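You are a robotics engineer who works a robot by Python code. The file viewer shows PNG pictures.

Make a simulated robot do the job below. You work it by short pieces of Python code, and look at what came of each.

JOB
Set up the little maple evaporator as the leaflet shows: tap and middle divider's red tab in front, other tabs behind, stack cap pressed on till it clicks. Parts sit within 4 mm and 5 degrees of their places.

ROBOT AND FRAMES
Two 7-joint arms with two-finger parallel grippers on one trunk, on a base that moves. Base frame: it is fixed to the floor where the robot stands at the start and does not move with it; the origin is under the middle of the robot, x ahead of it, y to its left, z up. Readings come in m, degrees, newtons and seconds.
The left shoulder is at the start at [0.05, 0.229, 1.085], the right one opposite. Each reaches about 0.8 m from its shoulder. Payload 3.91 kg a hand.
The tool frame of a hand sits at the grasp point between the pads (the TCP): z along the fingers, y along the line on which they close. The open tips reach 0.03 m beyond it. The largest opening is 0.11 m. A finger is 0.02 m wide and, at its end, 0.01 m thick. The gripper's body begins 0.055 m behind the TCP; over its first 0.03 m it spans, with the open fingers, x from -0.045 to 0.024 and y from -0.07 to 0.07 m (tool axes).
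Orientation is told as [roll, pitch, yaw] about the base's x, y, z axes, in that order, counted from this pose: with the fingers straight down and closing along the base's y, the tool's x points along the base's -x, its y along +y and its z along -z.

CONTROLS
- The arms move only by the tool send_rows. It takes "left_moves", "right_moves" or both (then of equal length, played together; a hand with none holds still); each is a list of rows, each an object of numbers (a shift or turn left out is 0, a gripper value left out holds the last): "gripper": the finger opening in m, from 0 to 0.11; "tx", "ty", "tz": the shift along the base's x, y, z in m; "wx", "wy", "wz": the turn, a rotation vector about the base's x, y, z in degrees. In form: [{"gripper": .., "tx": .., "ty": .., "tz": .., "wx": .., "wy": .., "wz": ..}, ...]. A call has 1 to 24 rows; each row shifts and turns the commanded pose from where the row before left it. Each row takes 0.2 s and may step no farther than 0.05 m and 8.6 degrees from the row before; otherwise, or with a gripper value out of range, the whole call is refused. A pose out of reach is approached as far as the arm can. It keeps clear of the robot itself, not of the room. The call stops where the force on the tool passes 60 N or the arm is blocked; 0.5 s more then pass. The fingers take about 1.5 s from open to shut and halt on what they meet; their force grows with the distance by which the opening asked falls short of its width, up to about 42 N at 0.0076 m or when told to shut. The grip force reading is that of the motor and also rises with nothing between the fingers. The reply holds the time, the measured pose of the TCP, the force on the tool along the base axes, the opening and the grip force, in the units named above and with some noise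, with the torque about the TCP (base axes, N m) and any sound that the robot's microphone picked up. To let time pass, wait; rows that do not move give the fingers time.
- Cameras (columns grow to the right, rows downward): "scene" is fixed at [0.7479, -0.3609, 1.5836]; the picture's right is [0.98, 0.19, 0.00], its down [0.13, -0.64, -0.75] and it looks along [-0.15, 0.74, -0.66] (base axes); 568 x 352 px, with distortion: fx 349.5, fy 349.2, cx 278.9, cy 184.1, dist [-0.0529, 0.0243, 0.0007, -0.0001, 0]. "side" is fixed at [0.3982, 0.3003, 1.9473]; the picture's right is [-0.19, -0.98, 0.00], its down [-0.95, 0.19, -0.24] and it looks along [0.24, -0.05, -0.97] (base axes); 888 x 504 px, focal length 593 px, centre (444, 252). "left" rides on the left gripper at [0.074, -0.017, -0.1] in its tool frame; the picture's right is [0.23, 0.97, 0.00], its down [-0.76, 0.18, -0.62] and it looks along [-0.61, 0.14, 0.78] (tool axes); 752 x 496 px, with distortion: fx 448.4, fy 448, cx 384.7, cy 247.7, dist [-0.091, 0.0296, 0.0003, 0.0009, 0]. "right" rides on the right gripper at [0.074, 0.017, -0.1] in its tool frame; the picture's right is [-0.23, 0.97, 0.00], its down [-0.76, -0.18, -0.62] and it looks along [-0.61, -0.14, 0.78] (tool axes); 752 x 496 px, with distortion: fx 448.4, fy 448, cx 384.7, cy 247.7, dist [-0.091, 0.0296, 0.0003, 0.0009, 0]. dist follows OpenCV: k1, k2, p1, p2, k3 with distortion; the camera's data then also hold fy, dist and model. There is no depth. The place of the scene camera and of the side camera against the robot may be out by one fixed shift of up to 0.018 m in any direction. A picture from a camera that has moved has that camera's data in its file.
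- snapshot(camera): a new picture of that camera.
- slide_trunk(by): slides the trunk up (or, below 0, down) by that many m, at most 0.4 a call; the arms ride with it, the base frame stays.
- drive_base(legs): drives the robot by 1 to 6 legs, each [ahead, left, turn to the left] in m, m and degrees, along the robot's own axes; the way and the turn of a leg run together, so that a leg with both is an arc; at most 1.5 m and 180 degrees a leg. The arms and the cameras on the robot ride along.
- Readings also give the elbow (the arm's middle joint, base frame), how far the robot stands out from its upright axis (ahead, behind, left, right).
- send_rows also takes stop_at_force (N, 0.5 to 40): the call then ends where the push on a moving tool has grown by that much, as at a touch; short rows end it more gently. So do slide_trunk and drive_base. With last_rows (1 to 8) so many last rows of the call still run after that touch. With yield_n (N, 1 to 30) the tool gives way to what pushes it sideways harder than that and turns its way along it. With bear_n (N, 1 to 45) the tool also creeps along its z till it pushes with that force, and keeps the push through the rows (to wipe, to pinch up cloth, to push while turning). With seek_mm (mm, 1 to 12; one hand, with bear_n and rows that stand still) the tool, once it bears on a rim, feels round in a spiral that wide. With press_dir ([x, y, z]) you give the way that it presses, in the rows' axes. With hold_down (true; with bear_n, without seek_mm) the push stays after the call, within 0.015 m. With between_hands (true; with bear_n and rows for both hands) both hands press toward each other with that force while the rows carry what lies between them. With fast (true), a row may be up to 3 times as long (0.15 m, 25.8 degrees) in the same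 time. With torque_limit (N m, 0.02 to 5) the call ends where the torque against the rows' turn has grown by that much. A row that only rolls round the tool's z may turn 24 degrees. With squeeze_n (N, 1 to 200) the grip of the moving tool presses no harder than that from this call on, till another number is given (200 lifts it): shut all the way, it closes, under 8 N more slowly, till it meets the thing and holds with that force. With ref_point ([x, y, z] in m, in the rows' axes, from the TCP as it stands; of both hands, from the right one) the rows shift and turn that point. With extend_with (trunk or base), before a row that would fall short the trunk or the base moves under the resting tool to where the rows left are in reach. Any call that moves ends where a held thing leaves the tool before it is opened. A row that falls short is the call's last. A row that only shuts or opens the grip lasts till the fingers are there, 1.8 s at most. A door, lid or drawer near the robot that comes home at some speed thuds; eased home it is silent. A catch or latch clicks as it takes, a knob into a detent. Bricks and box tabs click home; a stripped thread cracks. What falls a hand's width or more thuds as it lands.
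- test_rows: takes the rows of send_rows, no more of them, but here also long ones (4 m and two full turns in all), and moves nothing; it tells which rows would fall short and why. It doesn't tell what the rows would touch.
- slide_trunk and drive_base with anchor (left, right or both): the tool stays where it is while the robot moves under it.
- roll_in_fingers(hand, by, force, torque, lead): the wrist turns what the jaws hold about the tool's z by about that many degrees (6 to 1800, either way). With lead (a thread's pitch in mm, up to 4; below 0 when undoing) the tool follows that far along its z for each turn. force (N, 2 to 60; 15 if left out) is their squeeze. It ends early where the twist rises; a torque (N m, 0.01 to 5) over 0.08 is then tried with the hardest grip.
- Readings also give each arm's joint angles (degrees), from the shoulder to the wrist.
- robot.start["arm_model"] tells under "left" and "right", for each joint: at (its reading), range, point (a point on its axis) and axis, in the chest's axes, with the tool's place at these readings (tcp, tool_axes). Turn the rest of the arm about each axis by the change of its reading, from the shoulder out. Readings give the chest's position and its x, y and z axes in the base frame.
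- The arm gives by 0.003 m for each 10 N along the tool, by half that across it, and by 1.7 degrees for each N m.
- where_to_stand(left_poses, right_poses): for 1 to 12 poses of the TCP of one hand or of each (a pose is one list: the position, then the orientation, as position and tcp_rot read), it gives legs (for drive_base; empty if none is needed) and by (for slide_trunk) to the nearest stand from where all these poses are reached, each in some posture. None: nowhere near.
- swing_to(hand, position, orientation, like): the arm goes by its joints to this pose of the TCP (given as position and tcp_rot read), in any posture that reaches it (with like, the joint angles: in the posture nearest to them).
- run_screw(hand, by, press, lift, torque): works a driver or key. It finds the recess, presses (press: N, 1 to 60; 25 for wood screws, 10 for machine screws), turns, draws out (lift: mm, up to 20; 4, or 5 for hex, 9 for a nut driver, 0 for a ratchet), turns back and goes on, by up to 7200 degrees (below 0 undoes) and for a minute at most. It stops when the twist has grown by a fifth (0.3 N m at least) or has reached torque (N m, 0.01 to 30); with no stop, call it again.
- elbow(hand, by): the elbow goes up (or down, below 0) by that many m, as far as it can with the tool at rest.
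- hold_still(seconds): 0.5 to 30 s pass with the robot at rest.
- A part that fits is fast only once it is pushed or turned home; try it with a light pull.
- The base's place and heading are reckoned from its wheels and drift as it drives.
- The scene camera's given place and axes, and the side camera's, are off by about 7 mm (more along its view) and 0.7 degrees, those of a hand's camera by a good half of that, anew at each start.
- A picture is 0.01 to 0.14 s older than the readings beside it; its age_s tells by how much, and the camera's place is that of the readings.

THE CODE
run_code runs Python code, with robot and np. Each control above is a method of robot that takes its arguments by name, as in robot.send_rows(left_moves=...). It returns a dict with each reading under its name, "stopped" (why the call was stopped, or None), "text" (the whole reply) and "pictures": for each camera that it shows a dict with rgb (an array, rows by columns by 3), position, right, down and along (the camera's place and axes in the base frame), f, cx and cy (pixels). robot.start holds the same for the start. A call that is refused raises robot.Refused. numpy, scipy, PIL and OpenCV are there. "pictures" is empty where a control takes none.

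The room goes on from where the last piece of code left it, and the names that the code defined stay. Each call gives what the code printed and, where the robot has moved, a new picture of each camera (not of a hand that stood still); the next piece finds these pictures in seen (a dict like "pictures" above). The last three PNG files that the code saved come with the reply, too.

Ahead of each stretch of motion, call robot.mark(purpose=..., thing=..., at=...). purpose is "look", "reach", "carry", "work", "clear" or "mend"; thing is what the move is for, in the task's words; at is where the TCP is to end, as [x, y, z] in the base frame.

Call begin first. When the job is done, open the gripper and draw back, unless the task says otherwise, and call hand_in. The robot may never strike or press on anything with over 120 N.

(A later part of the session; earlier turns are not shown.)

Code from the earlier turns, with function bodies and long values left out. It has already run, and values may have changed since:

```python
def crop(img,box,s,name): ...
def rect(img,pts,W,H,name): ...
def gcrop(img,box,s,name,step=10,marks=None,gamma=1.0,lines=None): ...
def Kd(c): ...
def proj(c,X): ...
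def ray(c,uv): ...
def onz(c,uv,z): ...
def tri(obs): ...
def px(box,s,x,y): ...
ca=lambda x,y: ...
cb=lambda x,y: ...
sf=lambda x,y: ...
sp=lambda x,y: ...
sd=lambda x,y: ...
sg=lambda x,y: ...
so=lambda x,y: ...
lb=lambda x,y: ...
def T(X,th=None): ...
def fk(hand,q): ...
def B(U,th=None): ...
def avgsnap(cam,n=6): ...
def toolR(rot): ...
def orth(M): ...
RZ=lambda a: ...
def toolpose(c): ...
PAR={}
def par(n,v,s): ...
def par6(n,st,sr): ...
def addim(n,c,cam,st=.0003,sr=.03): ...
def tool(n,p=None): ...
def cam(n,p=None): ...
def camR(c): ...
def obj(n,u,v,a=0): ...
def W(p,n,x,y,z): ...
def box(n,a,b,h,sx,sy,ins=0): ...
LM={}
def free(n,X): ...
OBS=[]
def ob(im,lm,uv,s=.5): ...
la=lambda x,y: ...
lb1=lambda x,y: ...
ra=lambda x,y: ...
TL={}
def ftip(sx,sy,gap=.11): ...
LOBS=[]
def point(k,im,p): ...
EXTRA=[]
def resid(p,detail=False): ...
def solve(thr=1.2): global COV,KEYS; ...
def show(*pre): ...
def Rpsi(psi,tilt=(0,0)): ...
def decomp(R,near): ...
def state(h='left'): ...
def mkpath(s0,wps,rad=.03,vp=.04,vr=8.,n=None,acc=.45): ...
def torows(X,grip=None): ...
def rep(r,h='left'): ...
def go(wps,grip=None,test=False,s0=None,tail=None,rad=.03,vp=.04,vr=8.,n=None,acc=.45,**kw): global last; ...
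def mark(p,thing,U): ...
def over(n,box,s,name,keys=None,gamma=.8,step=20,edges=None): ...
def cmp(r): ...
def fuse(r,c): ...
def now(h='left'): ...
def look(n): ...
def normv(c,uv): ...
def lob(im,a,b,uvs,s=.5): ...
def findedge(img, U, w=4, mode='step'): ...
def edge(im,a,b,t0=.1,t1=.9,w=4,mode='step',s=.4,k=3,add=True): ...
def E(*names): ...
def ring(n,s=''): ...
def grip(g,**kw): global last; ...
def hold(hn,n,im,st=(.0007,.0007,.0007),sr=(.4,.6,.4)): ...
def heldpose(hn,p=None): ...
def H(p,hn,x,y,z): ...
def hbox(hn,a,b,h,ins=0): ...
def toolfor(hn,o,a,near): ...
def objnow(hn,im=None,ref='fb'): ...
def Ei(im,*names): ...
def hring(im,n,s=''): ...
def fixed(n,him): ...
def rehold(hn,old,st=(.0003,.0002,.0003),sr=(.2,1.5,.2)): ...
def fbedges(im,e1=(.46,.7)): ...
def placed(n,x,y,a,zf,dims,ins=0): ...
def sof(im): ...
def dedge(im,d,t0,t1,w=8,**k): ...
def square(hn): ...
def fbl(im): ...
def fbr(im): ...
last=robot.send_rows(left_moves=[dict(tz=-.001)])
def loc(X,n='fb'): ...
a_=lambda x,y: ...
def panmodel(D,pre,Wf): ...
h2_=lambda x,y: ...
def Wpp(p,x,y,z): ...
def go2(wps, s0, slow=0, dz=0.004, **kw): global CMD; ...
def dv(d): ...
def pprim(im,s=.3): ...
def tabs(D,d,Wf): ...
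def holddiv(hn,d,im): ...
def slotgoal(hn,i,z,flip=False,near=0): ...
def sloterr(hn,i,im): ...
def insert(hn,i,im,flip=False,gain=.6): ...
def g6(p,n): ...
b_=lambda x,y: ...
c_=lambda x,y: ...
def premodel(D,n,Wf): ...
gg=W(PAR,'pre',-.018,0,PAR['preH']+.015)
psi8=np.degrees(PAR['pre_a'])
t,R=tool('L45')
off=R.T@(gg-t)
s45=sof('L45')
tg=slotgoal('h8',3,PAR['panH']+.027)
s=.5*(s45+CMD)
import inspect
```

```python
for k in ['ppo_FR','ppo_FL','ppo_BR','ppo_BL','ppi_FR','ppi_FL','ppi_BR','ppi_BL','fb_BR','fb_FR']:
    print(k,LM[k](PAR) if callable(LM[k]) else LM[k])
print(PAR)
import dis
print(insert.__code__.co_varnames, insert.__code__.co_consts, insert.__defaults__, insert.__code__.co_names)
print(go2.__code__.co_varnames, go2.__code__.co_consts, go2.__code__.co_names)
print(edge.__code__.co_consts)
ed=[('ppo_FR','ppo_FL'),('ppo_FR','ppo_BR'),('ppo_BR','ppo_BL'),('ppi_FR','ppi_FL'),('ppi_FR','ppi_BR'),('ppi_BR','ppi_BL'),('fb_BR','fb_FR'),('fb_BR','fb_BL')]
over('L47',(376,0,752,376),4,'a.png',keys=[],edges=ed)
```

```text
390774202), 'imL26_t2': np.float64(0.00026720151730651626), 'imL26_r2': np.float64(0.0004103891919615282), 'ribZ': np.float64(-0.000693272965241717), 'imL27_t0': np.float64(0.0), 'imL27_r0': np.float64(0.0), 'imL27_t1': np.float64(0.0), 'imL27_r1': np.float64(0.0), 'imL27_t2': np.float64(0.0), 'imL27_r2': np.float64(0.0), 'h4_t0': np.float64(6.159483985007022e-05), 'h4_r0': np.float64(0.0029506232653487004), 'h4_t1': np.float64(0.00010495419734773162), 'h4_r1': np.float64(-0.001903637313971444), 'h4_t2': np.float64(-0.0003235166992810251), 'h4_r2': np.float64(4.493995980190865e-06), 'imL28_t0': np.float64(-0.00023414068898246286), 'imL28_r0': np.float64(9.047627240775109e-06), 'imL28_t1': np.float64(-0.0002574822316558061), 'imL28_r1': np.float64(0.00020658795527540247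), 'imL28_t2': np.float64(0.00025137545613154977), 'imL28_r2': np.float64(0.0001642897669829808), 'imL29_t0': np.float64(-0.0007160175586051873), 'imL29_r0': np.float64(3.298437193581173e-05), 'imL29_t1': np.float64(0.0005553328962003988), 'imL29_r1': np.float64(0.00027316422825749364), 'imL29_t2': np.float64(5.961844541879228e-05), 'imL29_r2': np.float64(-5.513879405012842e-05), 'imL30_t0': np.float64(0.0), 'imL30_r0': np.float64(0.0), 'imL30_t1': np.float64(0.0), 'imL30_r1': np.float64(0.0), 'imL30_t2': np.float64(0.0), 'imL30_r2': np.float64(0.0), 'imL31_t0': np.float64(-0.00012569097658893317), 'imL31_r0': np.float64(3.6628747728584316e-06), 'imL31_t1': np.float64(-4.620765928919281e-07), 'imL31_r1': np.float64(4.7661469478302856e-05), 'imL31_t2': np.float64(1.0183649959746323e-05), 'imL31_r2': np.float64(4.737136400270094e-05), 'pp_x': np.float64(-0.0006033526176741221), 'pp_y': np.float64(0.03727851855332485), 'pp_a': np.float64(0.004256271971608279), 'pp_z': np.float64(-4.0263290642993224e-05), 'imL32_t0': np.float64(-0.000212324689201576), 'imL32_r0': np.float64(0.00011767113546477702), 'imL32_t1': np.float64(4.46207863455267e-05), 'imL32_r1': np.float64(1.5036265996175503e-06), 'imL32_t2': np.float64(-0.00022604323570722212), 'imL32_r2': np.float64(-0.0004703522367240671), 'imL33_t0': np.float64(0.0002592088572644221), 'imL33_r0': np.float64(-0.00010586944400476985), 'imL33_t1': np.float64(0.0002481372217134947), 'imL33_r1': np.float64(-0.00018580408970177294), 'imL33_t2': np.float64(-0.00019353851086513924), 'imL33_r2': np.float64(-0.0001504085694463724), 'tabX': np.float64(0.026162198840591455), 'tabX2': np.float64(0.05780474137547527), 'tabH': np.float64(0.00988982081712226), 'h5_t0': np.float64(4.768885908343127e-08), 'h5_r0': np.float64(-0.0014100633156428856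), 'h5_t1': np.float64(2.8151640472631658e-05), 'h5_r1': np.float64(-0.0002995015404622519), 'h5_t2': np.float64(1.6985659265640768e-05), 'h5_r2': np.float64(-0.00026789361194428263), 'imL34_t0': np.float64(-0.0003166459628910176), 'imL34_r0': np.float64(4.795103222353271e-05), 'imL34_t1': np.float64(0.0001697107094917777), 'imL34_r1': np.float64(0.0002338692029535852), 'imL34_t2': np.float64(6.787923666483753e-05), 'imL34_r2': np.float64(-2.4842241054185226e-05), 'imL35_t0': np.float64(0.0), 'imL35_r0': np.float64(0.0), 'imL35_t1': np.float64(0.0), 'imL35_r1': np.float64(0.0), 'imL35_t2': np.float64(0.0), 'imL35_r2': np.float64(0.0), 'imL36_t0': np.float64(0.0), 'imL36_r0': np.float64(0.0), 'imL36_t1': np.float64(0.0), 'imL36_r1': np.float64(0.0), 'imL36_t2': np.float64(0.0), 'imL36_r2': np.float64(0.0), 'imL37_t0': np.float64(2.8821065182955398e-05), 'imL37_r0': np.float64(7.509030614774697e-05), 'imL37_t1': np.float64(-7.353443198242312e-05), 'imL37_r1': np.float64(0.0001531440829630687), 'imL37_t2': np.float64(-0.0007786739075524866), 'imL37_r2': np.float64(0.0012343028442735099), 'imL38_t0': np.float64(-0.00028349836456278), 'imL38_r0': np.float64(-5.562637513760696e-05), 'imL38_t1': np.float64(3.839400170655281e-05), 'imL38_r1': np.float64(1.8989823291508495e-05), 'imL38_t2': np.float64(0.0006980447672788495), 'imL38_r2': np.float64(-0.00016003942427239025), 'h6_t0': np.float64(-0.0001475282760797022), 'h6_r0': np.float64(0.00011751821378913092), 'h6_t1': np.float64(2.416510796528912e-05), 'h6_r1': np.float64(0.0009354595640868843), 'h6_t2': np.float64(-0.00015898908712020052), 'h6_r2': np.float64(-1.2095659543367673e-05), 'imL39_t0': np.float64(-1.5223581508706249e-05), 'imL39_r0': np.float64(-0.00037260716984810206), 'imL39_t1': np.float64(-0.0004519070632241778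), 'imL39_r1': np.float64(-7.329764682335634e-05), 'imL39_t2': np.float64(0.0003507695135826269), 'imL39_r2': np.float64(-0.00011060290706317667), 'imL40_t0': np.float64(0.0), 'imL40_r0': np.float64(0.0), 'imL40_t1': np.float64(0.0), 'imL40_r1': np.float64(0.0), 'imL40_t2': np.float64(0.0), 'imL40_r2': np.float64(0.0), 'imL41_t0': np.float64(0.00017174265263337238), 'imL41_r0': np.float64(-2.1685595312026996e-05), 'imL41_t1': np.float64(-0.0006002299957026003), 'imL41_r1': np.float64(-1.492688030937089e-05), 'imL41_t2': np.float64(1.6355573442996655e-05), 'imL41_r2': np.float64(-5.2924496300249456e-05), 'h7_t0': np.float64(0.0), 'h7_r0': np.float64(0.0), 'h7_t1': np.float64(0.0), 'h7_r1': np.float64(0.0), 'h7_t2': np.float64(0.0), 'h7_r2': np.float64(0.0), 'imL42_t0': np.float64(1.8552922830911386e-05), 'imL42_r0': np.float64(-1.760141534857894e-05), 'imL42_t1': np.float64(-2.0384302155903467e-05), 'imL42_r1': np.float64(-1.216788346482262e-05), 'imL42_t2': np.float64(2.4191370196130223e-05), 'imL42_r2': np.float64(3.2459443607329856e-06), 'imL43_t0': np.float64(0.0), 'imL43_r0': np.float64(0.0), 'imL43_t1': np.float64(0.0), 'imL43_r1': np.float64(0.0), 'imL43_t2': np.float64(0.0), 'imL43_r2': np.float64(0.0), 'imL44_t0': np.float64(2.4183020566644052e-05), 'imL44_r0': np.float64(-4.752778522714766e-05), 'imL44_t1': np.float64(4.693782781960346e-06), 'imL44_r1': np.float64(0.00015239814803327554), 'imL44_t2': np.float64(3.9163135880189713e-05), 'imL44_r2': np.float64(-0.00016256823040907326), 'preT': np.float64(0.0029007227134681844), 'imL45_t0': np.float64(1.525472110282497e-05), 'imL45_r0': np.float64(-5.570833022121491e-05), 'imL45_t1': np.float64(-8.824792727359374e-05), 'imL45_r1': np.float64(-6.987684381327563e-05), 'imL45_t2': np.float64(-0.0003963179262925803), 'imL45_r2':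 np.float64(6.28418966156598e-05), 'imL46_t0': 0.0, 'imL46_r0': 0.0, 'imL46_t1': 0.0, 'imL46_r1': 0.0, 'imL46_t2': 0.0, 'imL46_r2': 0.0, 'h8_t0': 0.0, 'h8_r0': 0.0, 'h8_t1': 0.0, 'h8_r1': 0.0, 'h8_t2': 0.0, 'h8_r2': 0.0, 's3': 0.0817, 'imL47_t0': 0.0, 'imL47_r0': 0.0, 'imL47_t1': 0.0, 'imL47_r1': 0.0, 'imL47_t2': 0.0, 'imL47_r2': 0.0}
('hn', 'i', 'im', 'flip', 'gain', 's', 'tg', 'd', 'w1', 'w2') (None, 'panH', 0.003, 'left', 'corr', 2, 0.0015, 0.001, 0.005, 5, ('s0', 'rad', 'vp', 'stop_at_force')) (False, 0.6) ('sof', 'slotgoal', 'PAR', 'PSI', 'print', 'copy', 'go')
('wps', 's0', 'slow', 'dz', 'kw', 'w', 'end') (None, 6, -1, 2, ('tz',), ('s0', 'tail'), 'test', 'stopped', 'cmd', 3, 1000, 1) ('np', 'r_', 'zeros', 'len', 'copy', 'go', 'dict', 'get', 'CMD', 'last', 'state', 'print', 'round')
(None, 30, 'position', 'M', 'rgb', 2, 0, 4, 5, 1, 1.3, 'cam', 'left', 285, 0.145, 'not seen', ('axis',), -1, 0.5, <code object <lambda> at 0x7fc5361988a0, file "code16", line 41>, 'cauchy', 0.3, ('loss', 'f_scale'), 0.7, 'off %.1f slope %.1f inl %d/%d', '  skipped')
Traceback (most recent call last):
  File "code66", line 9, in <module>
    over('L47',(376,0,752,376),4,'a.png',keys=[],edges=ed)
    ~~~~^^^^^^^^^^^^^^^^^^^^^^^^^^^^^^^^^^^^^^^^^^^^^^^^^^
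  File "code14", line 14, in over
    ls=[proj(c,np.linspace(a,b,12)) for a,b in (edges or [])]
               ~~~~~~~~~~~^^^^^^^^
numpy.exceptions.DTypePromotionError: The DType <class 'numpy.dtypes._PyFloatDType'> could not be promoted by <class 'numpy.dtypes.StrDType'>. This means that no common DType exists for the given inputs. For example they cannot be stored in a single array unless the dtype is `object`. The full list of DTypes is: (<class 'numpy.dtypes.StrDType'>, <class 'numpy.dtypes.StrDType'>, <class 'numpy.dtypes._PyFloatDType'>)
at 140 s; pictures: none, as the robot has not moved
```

```python
for k in ['ppo_FR','ppo_FL','ppo_BR','ppo_BL','ppi_FR','ppi_FL','ppi_BR','ppi_BL','fb_BR','fb_FR','collar','stack','cap']:
    print(k,LM[k](PAR))
print({k:round(float(v),4) for k,v in PAR.items() if not k.startswith('im') and not k.startswith('h')})
EP=lambda ed:[(LM[a](PAR),LM[b](PAR)) for a,b in ed]
over('L47',(376,0,752,376),4,'a.png',keys=[],edges=EP(ed))
```

```text
ppo_FR [0.8761 0.3883 1.021 ]
ppo_FL [0.8779 0.1622 1.021 ]
ppo_BR [0.7262 0.3872 1.021 ]
ppo_BL [0.728 0.161 1.021]
ppi_FR [0.8732 0.3854 1.021 ]
ppi_FL [0.875 0.165 1.021]
ppi_BR [0.7291 0.3843 1.021 ]
ppi_BL [0.7308 0.1639 1.021 ]
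fb_BR [0.8781 0.0882 0.9711]
fb_FR [0.7286 0.0876 0.9711]
collar [0.8032 0.1226 0.9989]
stack [ 0.8297 -0.0101  1.0108]
cap [0.6454 0.1787 0.9097]
{'side_t0': 0.0008, 'side_r0': 0.0032, 'side_t1': 0.0033, 'side_r1': -0.0075, 'side_t2': -0.0017, 'side_r2': -0.0019, 'scene_t0': 0.0012, 'scene_r0': 0.0023, 'scene_t1': 0.0013, 'scene_r1': -0.0003, 'scene_t2': 0.0001, 'scene_r2': 0.0016, 'left_t0': 0.0016, 'left_r0': 0.0019, 'left_t1': -0.0002, 'left_r1': 0.0014, 'left_t2': 0.0018, 'left_r2': -0.0004, 'right_t0': -0.0008, 'right_r0': 0.003, 'right_t1': 0.0032, 'right_r1': -0.0036, 'right_t2': -0.0014, 'right_r2': 0.0027, 'sh0': 0.0042, 'sh1': 0.0103, 'sh2': -0.0035, 'shr': 0.0067, 'z0': 0.871, 'fb_u': 0.8028, 'fb_v': 0.2374, 'fb_a': 0.0037, 'pan_u': 0.801, 'pan_v': -0.1704, 'pan_a': 0.0077, 'd1_u': 0.6442, 'd1_v': -0.0829, 'd1_a': 0.0048, 'd2_u': 0.6445, 'd2_v': -0.1629, 'd2_a': 0.0032, 'd3_u': 0.6446, 'd3_v': -0.2431, 'd3_a': 0.0038, 'b1_u': 0.5844, 'b1_v': 0.092, 'b1_a': 1.4844, 'b2_u': 0.6384, 'b2_v': -0.2798, 'b2_a': 0.0035, 'gr_u': 0.6954, 'gr_v': 0.0134, 'gr_a': 0.0023, 'pre_u': 0.6748, 'pre_v': 0.4408, 'pre_a': 0.0005, 'st_u': 0.8297, 'st_v': -0.0101, 'st_a': 0.0, 'cap_u': 0.6454, 'cap_v': 0.1787, 'cap_a': 0.0, 'fbW': 0.1495, 'fbL': 0.299, 'fbH': 0.1002, 'fbB': 0.0159, 'panW': 0.1499, 'panL': 0.2262, 'panH': 0.0499, 'dL': 0.1419, 'dH': 0.0601, 'bL': 0.1497, 'bT': 0.0197, 'bH': 0.0702, 'grL': 0.1497, 'grW': 0.0957, 'grH': 0.0088, 'ghL': 0.0496, 'ghT': 0.0095, 'ghH': 0.0343, 'preL': 0.1401, 'preW': 0.054, 'preH': 0.0542, 'stH': 0.1399, 'capH': 0.0388, 'colH': 0.0277, 'colY': -0.1148, 'fw': 0.0195, 'fz': 0.0303, 'fy': 0.0006, 'fx': 0.0001, 'matBR_u': 0.9143, 'matBR_v': -0.3217, 'matBR_a': 0.0, 'matBL_u': 0.9108, 'matBL_v': 0.5376, 'matBL_a': 0.0, 'fbT': 0.0043, 'fbF': 0.0206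, 'rO': 0.0465, 'rI': 0.0357, 'rH': 0.0418, 'brY': -0.0073, 'brT': 0.0061, 'brH': 0.0752, 'pb1_x': 0.0593, 'pb1_y': 0.0689, 'pb1_a': 0.0017, 'dT': 0.0031, 'pb2_x': -0.0593, 'pb2_y': 0.0686, 'pb2_a': 0.0041, 'pgr_x': 0.0, 'pgr_y': 0.0688, 'pgr_a': 0.0, 'panT': 0.0029, 'ribD': 0.0072, 'ribO': 0.0044, 's0': -0.0598, 's1': -0.0057, 's2': 0.0482, 'ribZ': -0.0007, 'pp_x': -0.0006, 'pp_y': 0.0373, 'pp_a': 0.0043, 'pp_z': -0.0, 'tabX': 0.0262, 'tabX2': 0.0578, 'tabH': 0.0099, 'preT': 0.0029, 's3': 0.0817}
at 140 s; pictures: a.png
```

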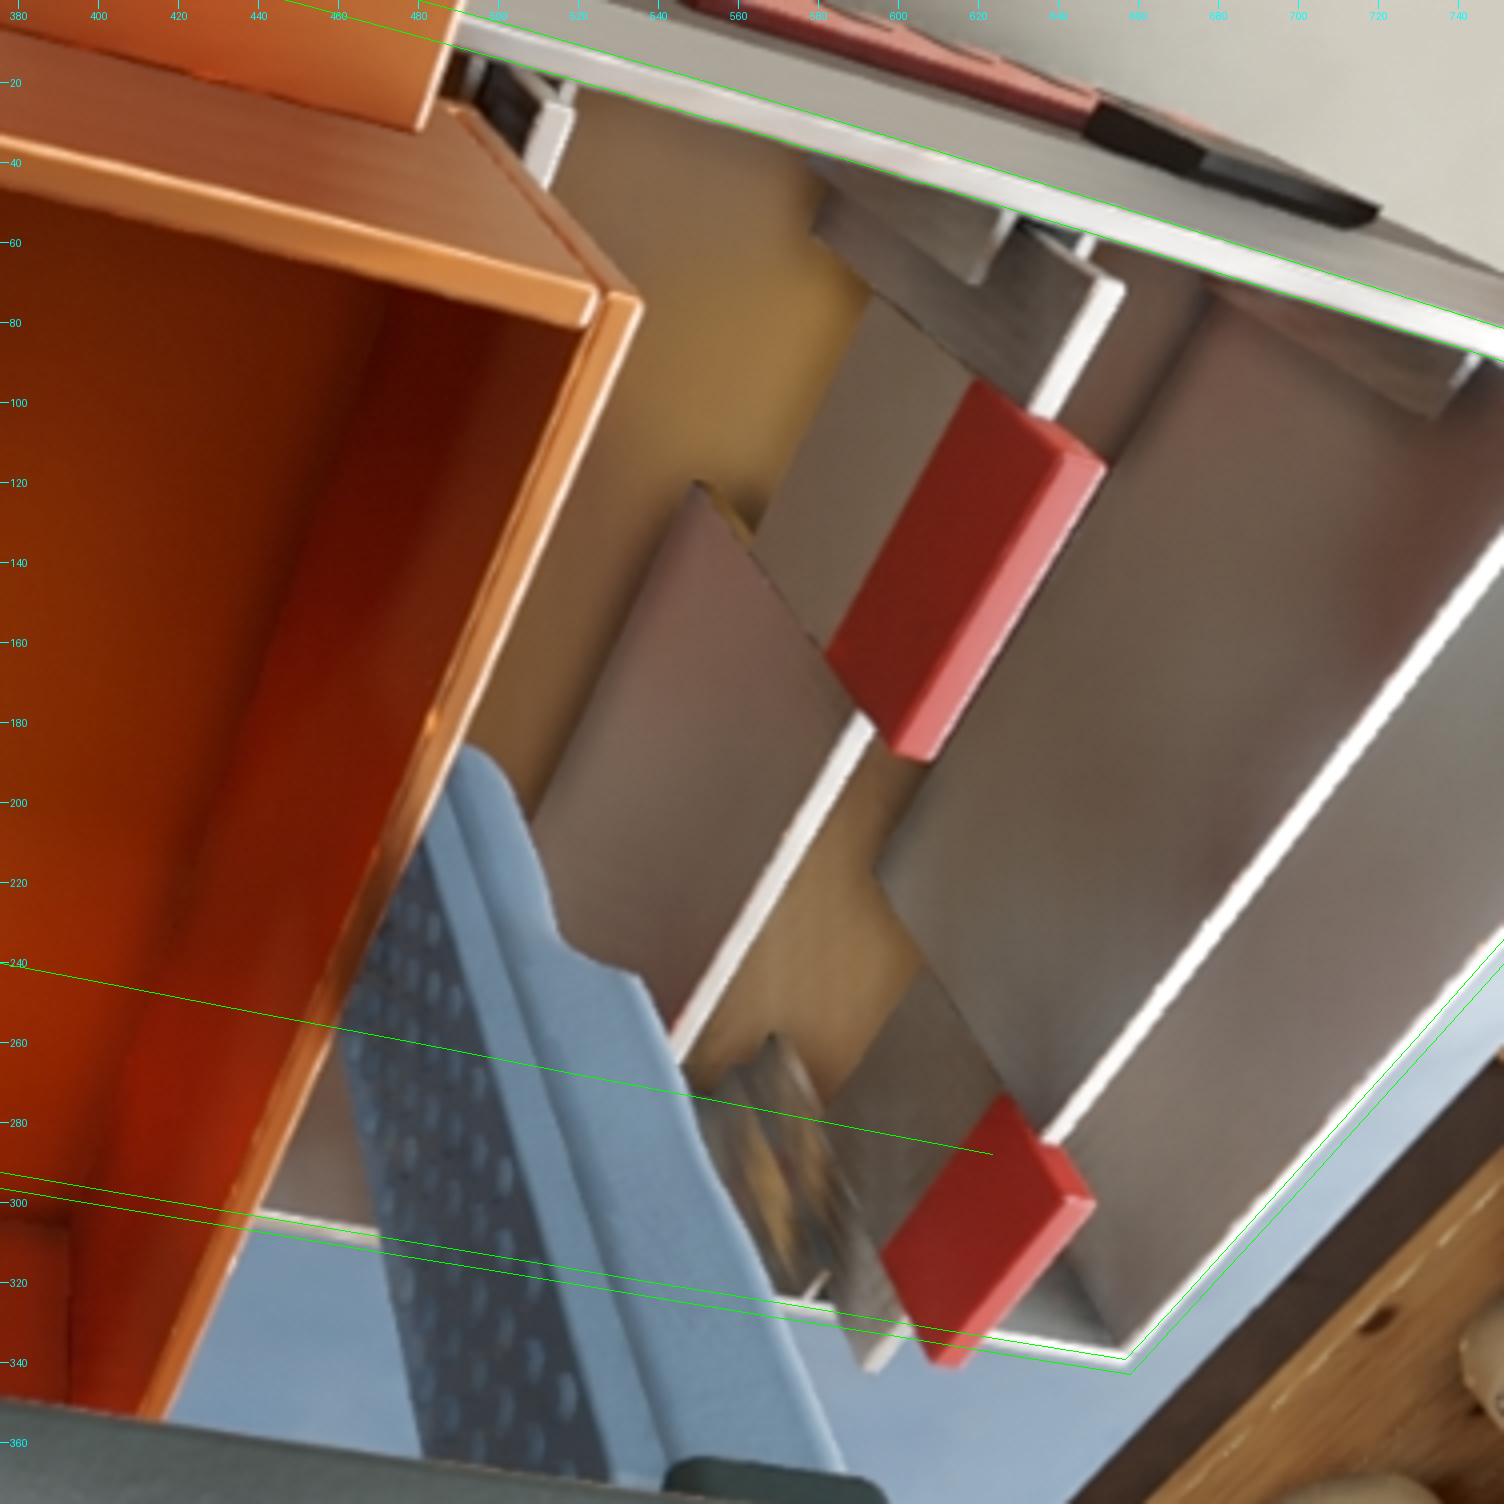

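```python
bx=(376,0,752,376)
ob('L47','ppo_FR',px(bx,4,1127,1364),0.8)
ob('L47','ppi_FR',px(bx,4,1123,1350),0.8)
ob('L47','fb_BR',h2_(361,403),0.8)
edge('L47','ppo_BR','ppo_BL',0.35,0.7,w=3)
edge('L47','ppi_BR','ppi_BL',0.35,0.7,w=3)
edge('L47','ppi_FR','ppi_BR',0.03,0.35,w=3)
edge('L47','fb_BR','fb_FR',0.03,0.8,w=3)
solve()
print(sloterr('h8',3,'L47'))
print([round(PAR['imL47_%s%d'%(a,i)]*1000,2) for a in 'tr' for i in range(3)])
over('L47',bx,4,'a.png',keys=[],edges=EP(ed))
```

```text
L47 ppo_BR ppo_BL off -0.5 slope -0.5 inl 30/30
L47 ppi_BR ppi_BL off -0.0 slope -0.0 inl 30/30
L47 ppi_FR ppi_BR off -2.1 slope -0.5 inl 30/30
L47 fb_BR fb_FR off 0.7 slope 0.3 inl 27/27
rms 0.5999812342714379
   S0 d1_B [-0.5 -1.3]
   L1 pre_BR [-1.7  0.9]
   L1 cap [ 1.6 -0.9]
   L33 d2_tn [-1.3  0.4]
(array([ 1.1309,  0.4466, 59.1117]), array([-0.0811, -0.1872, -0.1147]))
[np.float64(0.03), np.float64(-0.0), np.float64(0.97), np.float64(0.28), np.float64(-0.29), np.float64(0.03)]
at 140 s; pictures: a.png
```

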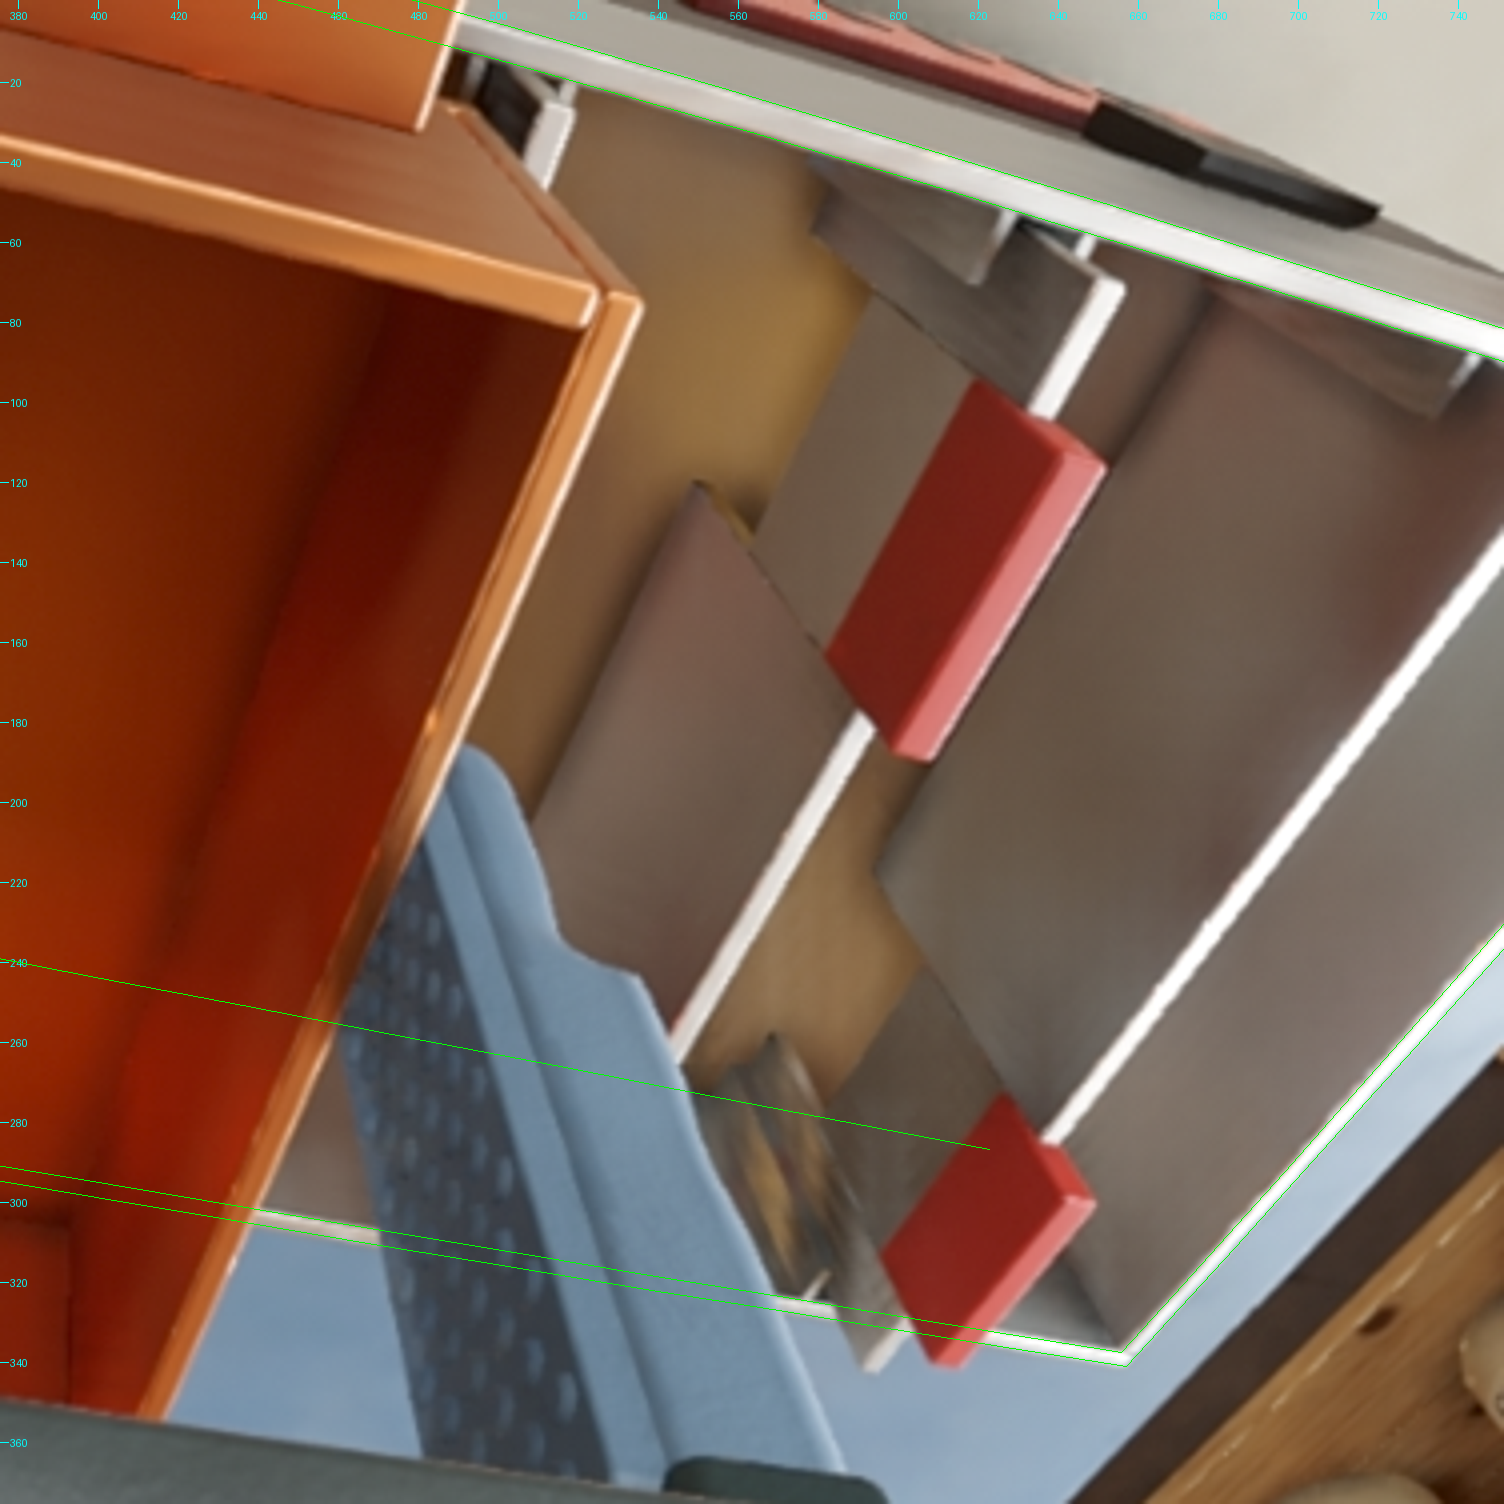

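```python
s=sof('L47'); tg=slotgoal('h8',3,PAR['panH']+0.003)
print(s,tg)
d=np.array(tg)-np.array(s)[:len(tg)]
w1=np.array(s).copy(); w1[:2]+=0.35*d[:2]; w1[2]=tg[2]
w2=w1.copy(); w2[2]=w1[2]-(PAR['panH']+0.003-0.027)
print(w1,w2)
mark('carry','preheater',w2[:3])
r=go([w1,w2],s0=s,rad=0.001,vp=0.005,stop_at_force=5)
look('L48'); fixed('48','L48')
print(state(), sloterr('h8',3,'L48'))
```

```text
[ 0.7851  0.1936  1.0974  0.4394 -0.1869 -0.0267] [ 0.7841  0.1929  1.0911  0.5208 -0.0008  0.0897]
[ 0.7847  0.1933  1.0911  0.4394 -0.1869 -0.0267] [ 0.7847  0.1933  1.0653  0.4394 -0.1869 -0.0267]
t 141.8 pose [ 783.9  193.6 1071.2] [ 0.48 -0.16 -0.03] F [-0.7  0.1 -1.8] M [0.03 0.06 0.02] gap 0.0533 41.9 q [81.2, 49.9, -73.3, 83.1, 83.2, -99.1, 35.0] elb [0.528  0.3445 1.2166] stop stopped in row 9 (left hand): the force on the tool changed by as much as was asked; the commanded pose now lies on the row's line, as far along as the tool got
   | left joints allow a turn about the tool's z of: [200.0, -140.0]
   | stops so far: 1
   | stopped in row 9 (left hand): the force on the tool changed by as much as was asked; the commanded pose now lies on the row's line, as far along as the tool got
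[ 0.7839  0.1936  1.0712  0.4842 -0.1607 -0.0309] (array([-0.1   ,  0.5307, 32.8528]), array([-0.0363, -0.161 , -0.1191]))
at 142 s; pictures: scene, left, side
```

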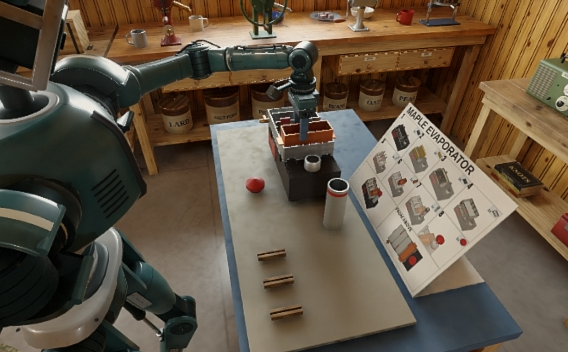

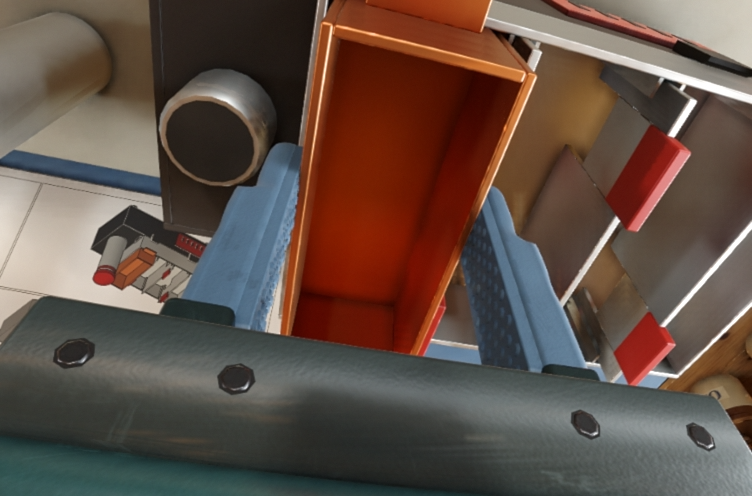

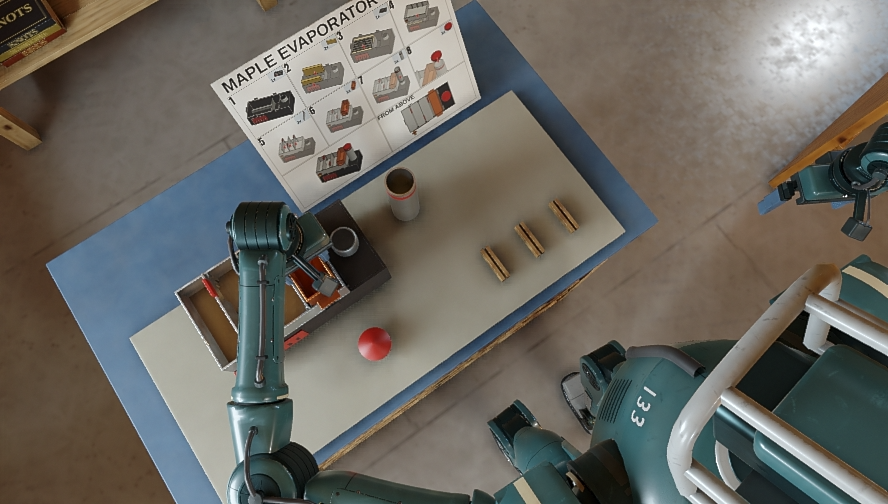

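```python
gcrop('L48',(300,0,600,120),5,'a.png')
gcrop('C48',(260,100,350,190),12,'b.png')
gcrop('S48',(270,220,370,330),12,'c.png')
```

```text
Traceback (most recent call last):
  File "code70", line 1, in <module>
    gcrop('L48',(300,0,600,120),5,'a.png')
    ~~~~~^^^^^^^^^^^^^^^^^^^^^^^^^^^^^^^^^
  File "code3", line 6, in gcrop
    im=Image.fromarray(a).crop(box)
       ~~~~~~~~~~~~~~~^^^
AttributeError: 'str' object has no attribute '__array_interface__'
at 142 s; pictures: none, as the robot has not moved
```

```python
over('L48',(300,0,600,120),5,'a.png',keys=[],edges=EP(ed))
over('C48',(260,100,350,190),12,'b.png',keys=[])
over('S48',(270,220,370,330),12,'c.png',keys=[])
```

```text
at 142 s; pictures: a.png, b.png, c.png
```

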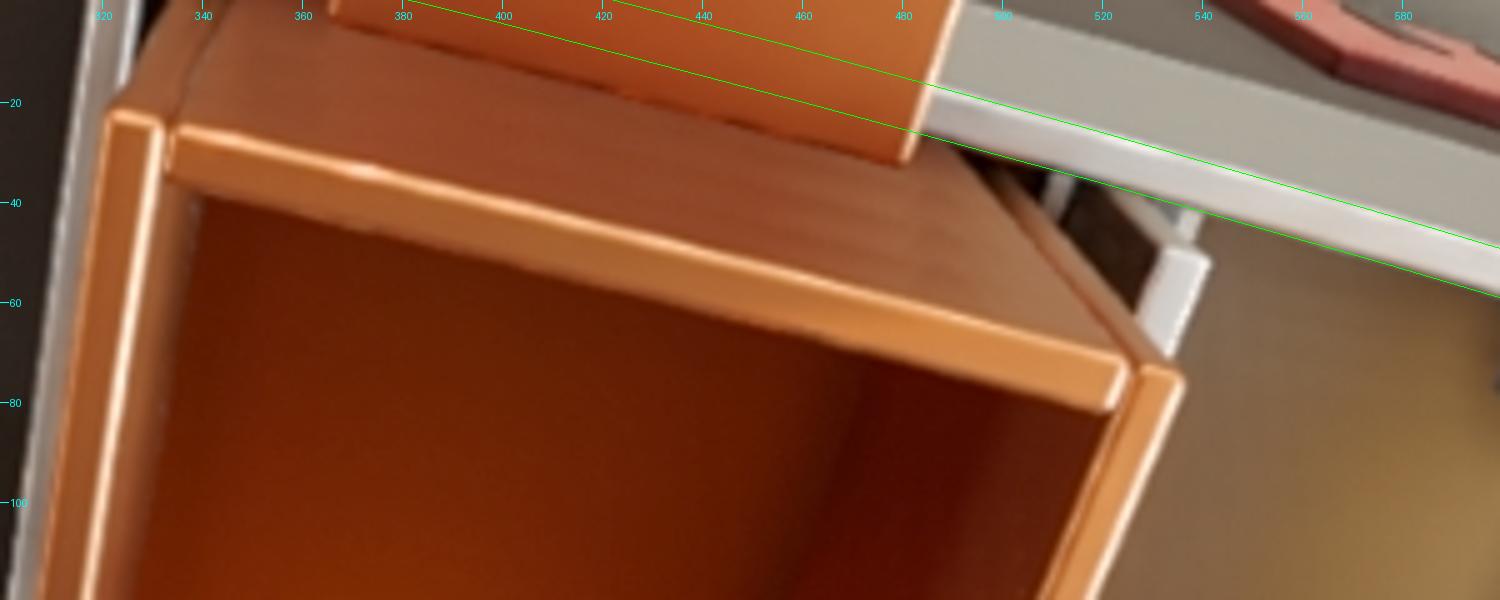

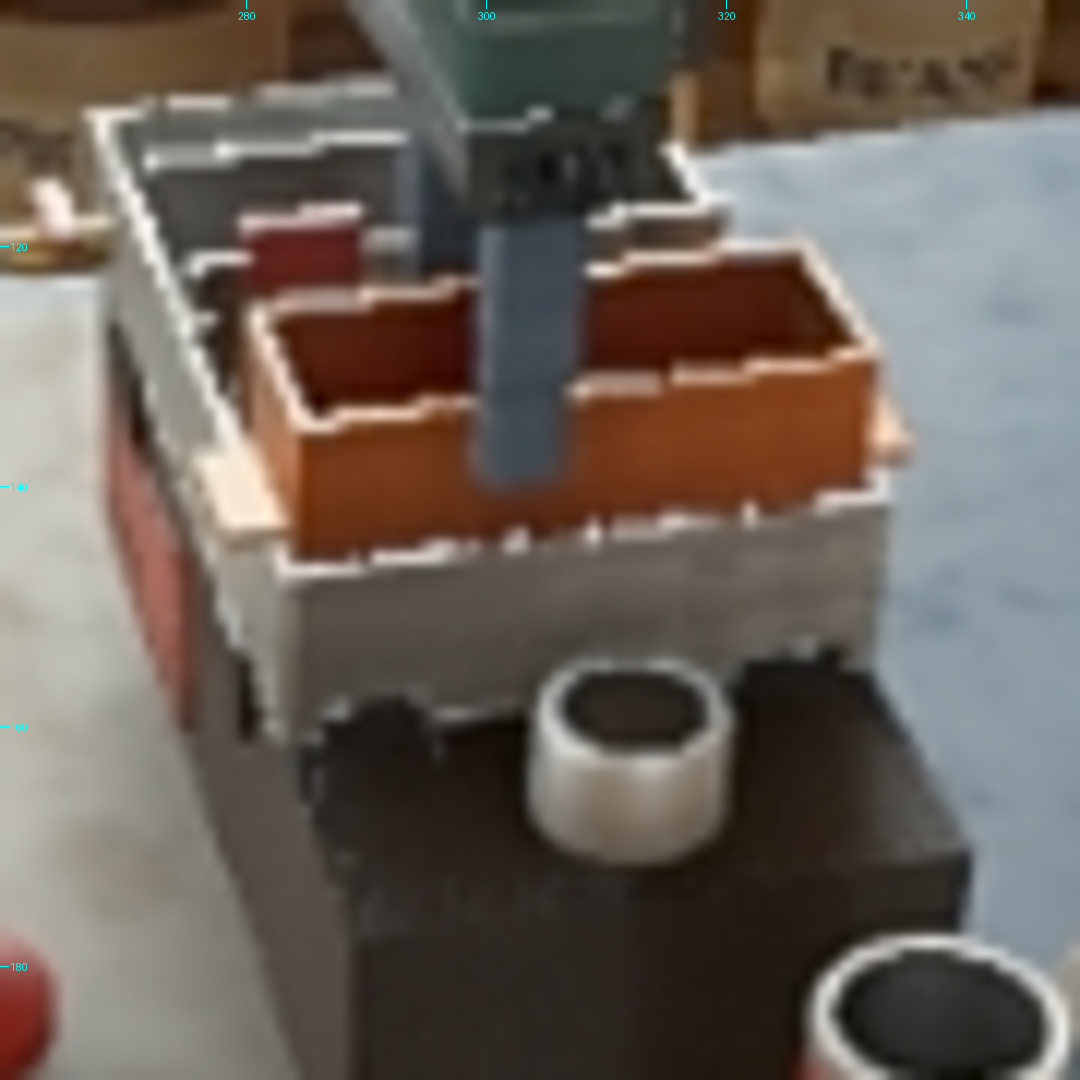

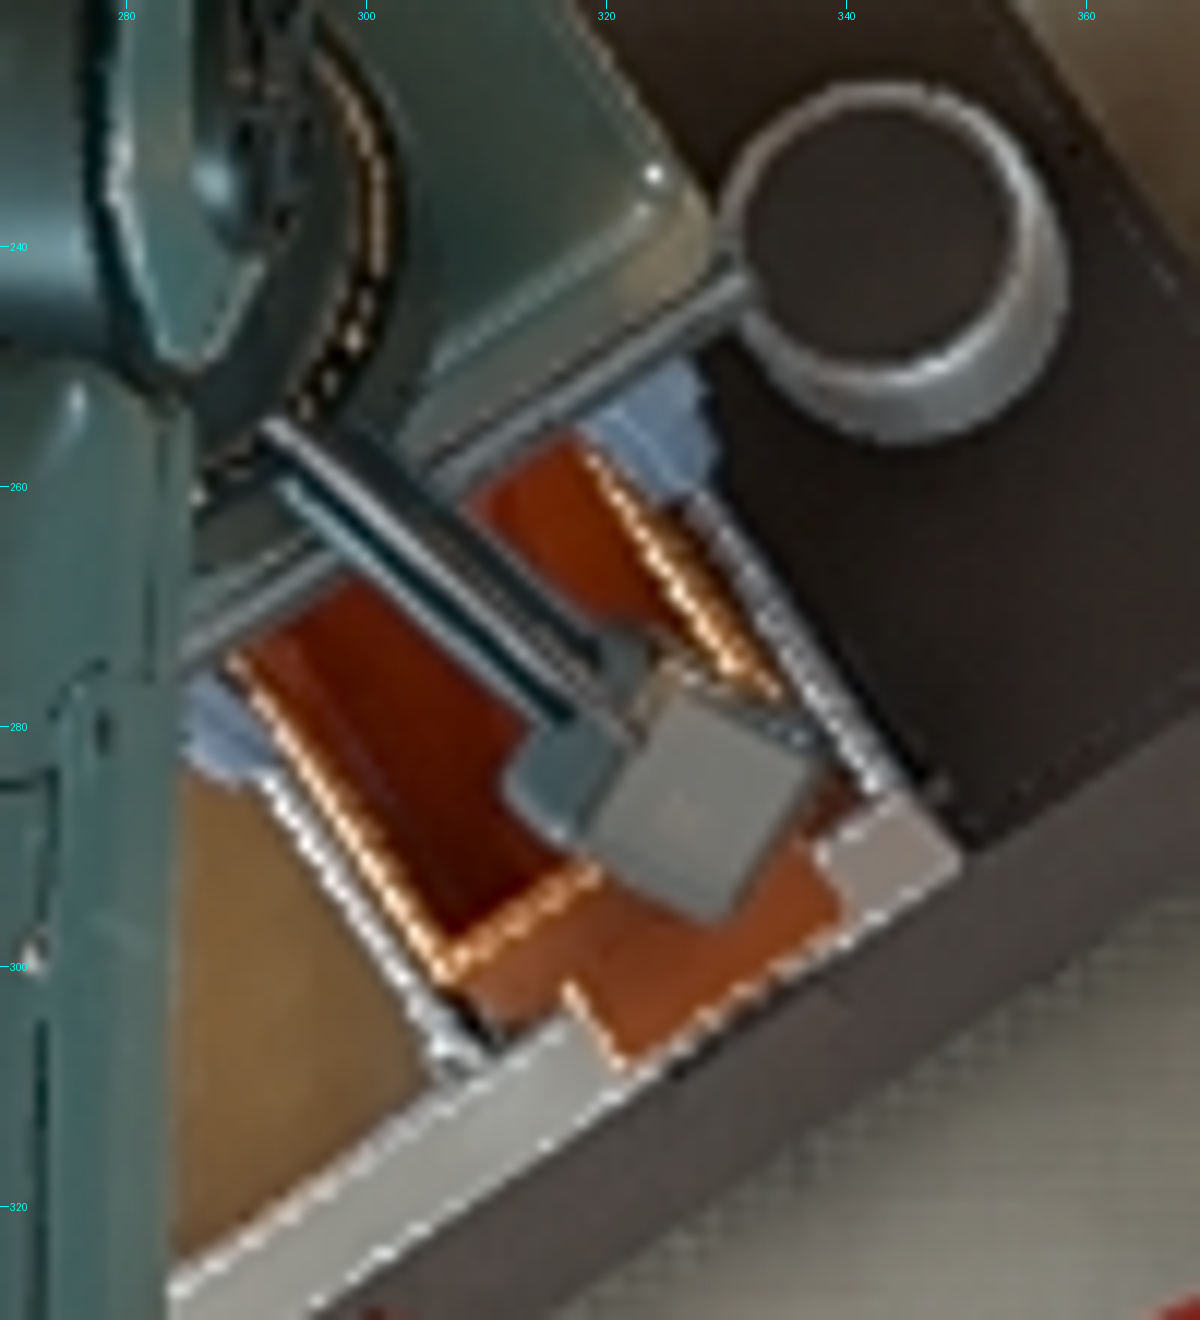

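```python
c=cam('L48')
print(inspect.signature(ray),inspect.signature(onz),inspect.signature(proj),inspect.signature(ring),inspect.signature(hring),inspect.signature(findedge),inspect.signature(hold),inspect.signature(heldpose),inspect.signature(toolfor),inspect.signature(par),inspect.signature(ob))
o=objnow('h8','L48'); print(o)
for uv in [(480.3,32.2),(366,4.5)]:
    rr=ray(c,uv); print(rr)
print(len(EXTRA), EXTRA[:3])
print(c.keys())
```

```text
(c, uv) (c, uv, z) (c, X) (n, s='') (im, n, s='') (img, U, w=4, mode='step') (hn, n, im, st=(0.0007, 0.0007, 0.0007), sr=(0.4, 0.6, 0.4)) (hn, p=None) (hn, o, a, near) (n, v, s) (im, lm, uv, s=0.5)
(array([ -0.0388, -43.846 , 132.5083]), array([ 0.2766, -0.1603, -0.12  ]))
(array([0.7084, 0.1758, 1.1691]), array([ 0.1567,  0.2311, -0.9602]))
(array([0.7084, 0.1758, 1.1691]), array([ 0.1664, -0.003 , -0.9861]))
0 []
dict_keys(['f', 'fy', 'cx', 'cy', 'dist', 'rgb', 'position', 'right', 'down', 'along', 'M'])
at 142 s; pictures: none, as the robot has not moved
```

```python
uf=PAR['fb_u']-0.07
for uv in [(480.3,32.2),(366,4.5)]:
    p,dv=ray(c,uv); t=(uf-p[0])/dv[0]; print(p+t*dv)
for uv in [(535.5,73.5),(321.5,21)]:
    p,dv=ray(c,uv); print(onz(c,uv,0.871+0.1325+0.0542))
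over('L48',(140,50,300,200),8,'a.png',keys=[])
over('L47',(0,0,300,200),5,'b.png',keys=[])
over('L1',(0,0,752,496),2,'c.png',keys=[])
```

```text
[0.7328 0.2117 1.02  ]
[0.7328 0.1754 1.0249]
[0.7323 0.2193 1.0577]
[0.733  0.1663 1.0577]
at 142 s; pictures: a.png, b.png, c.png
```

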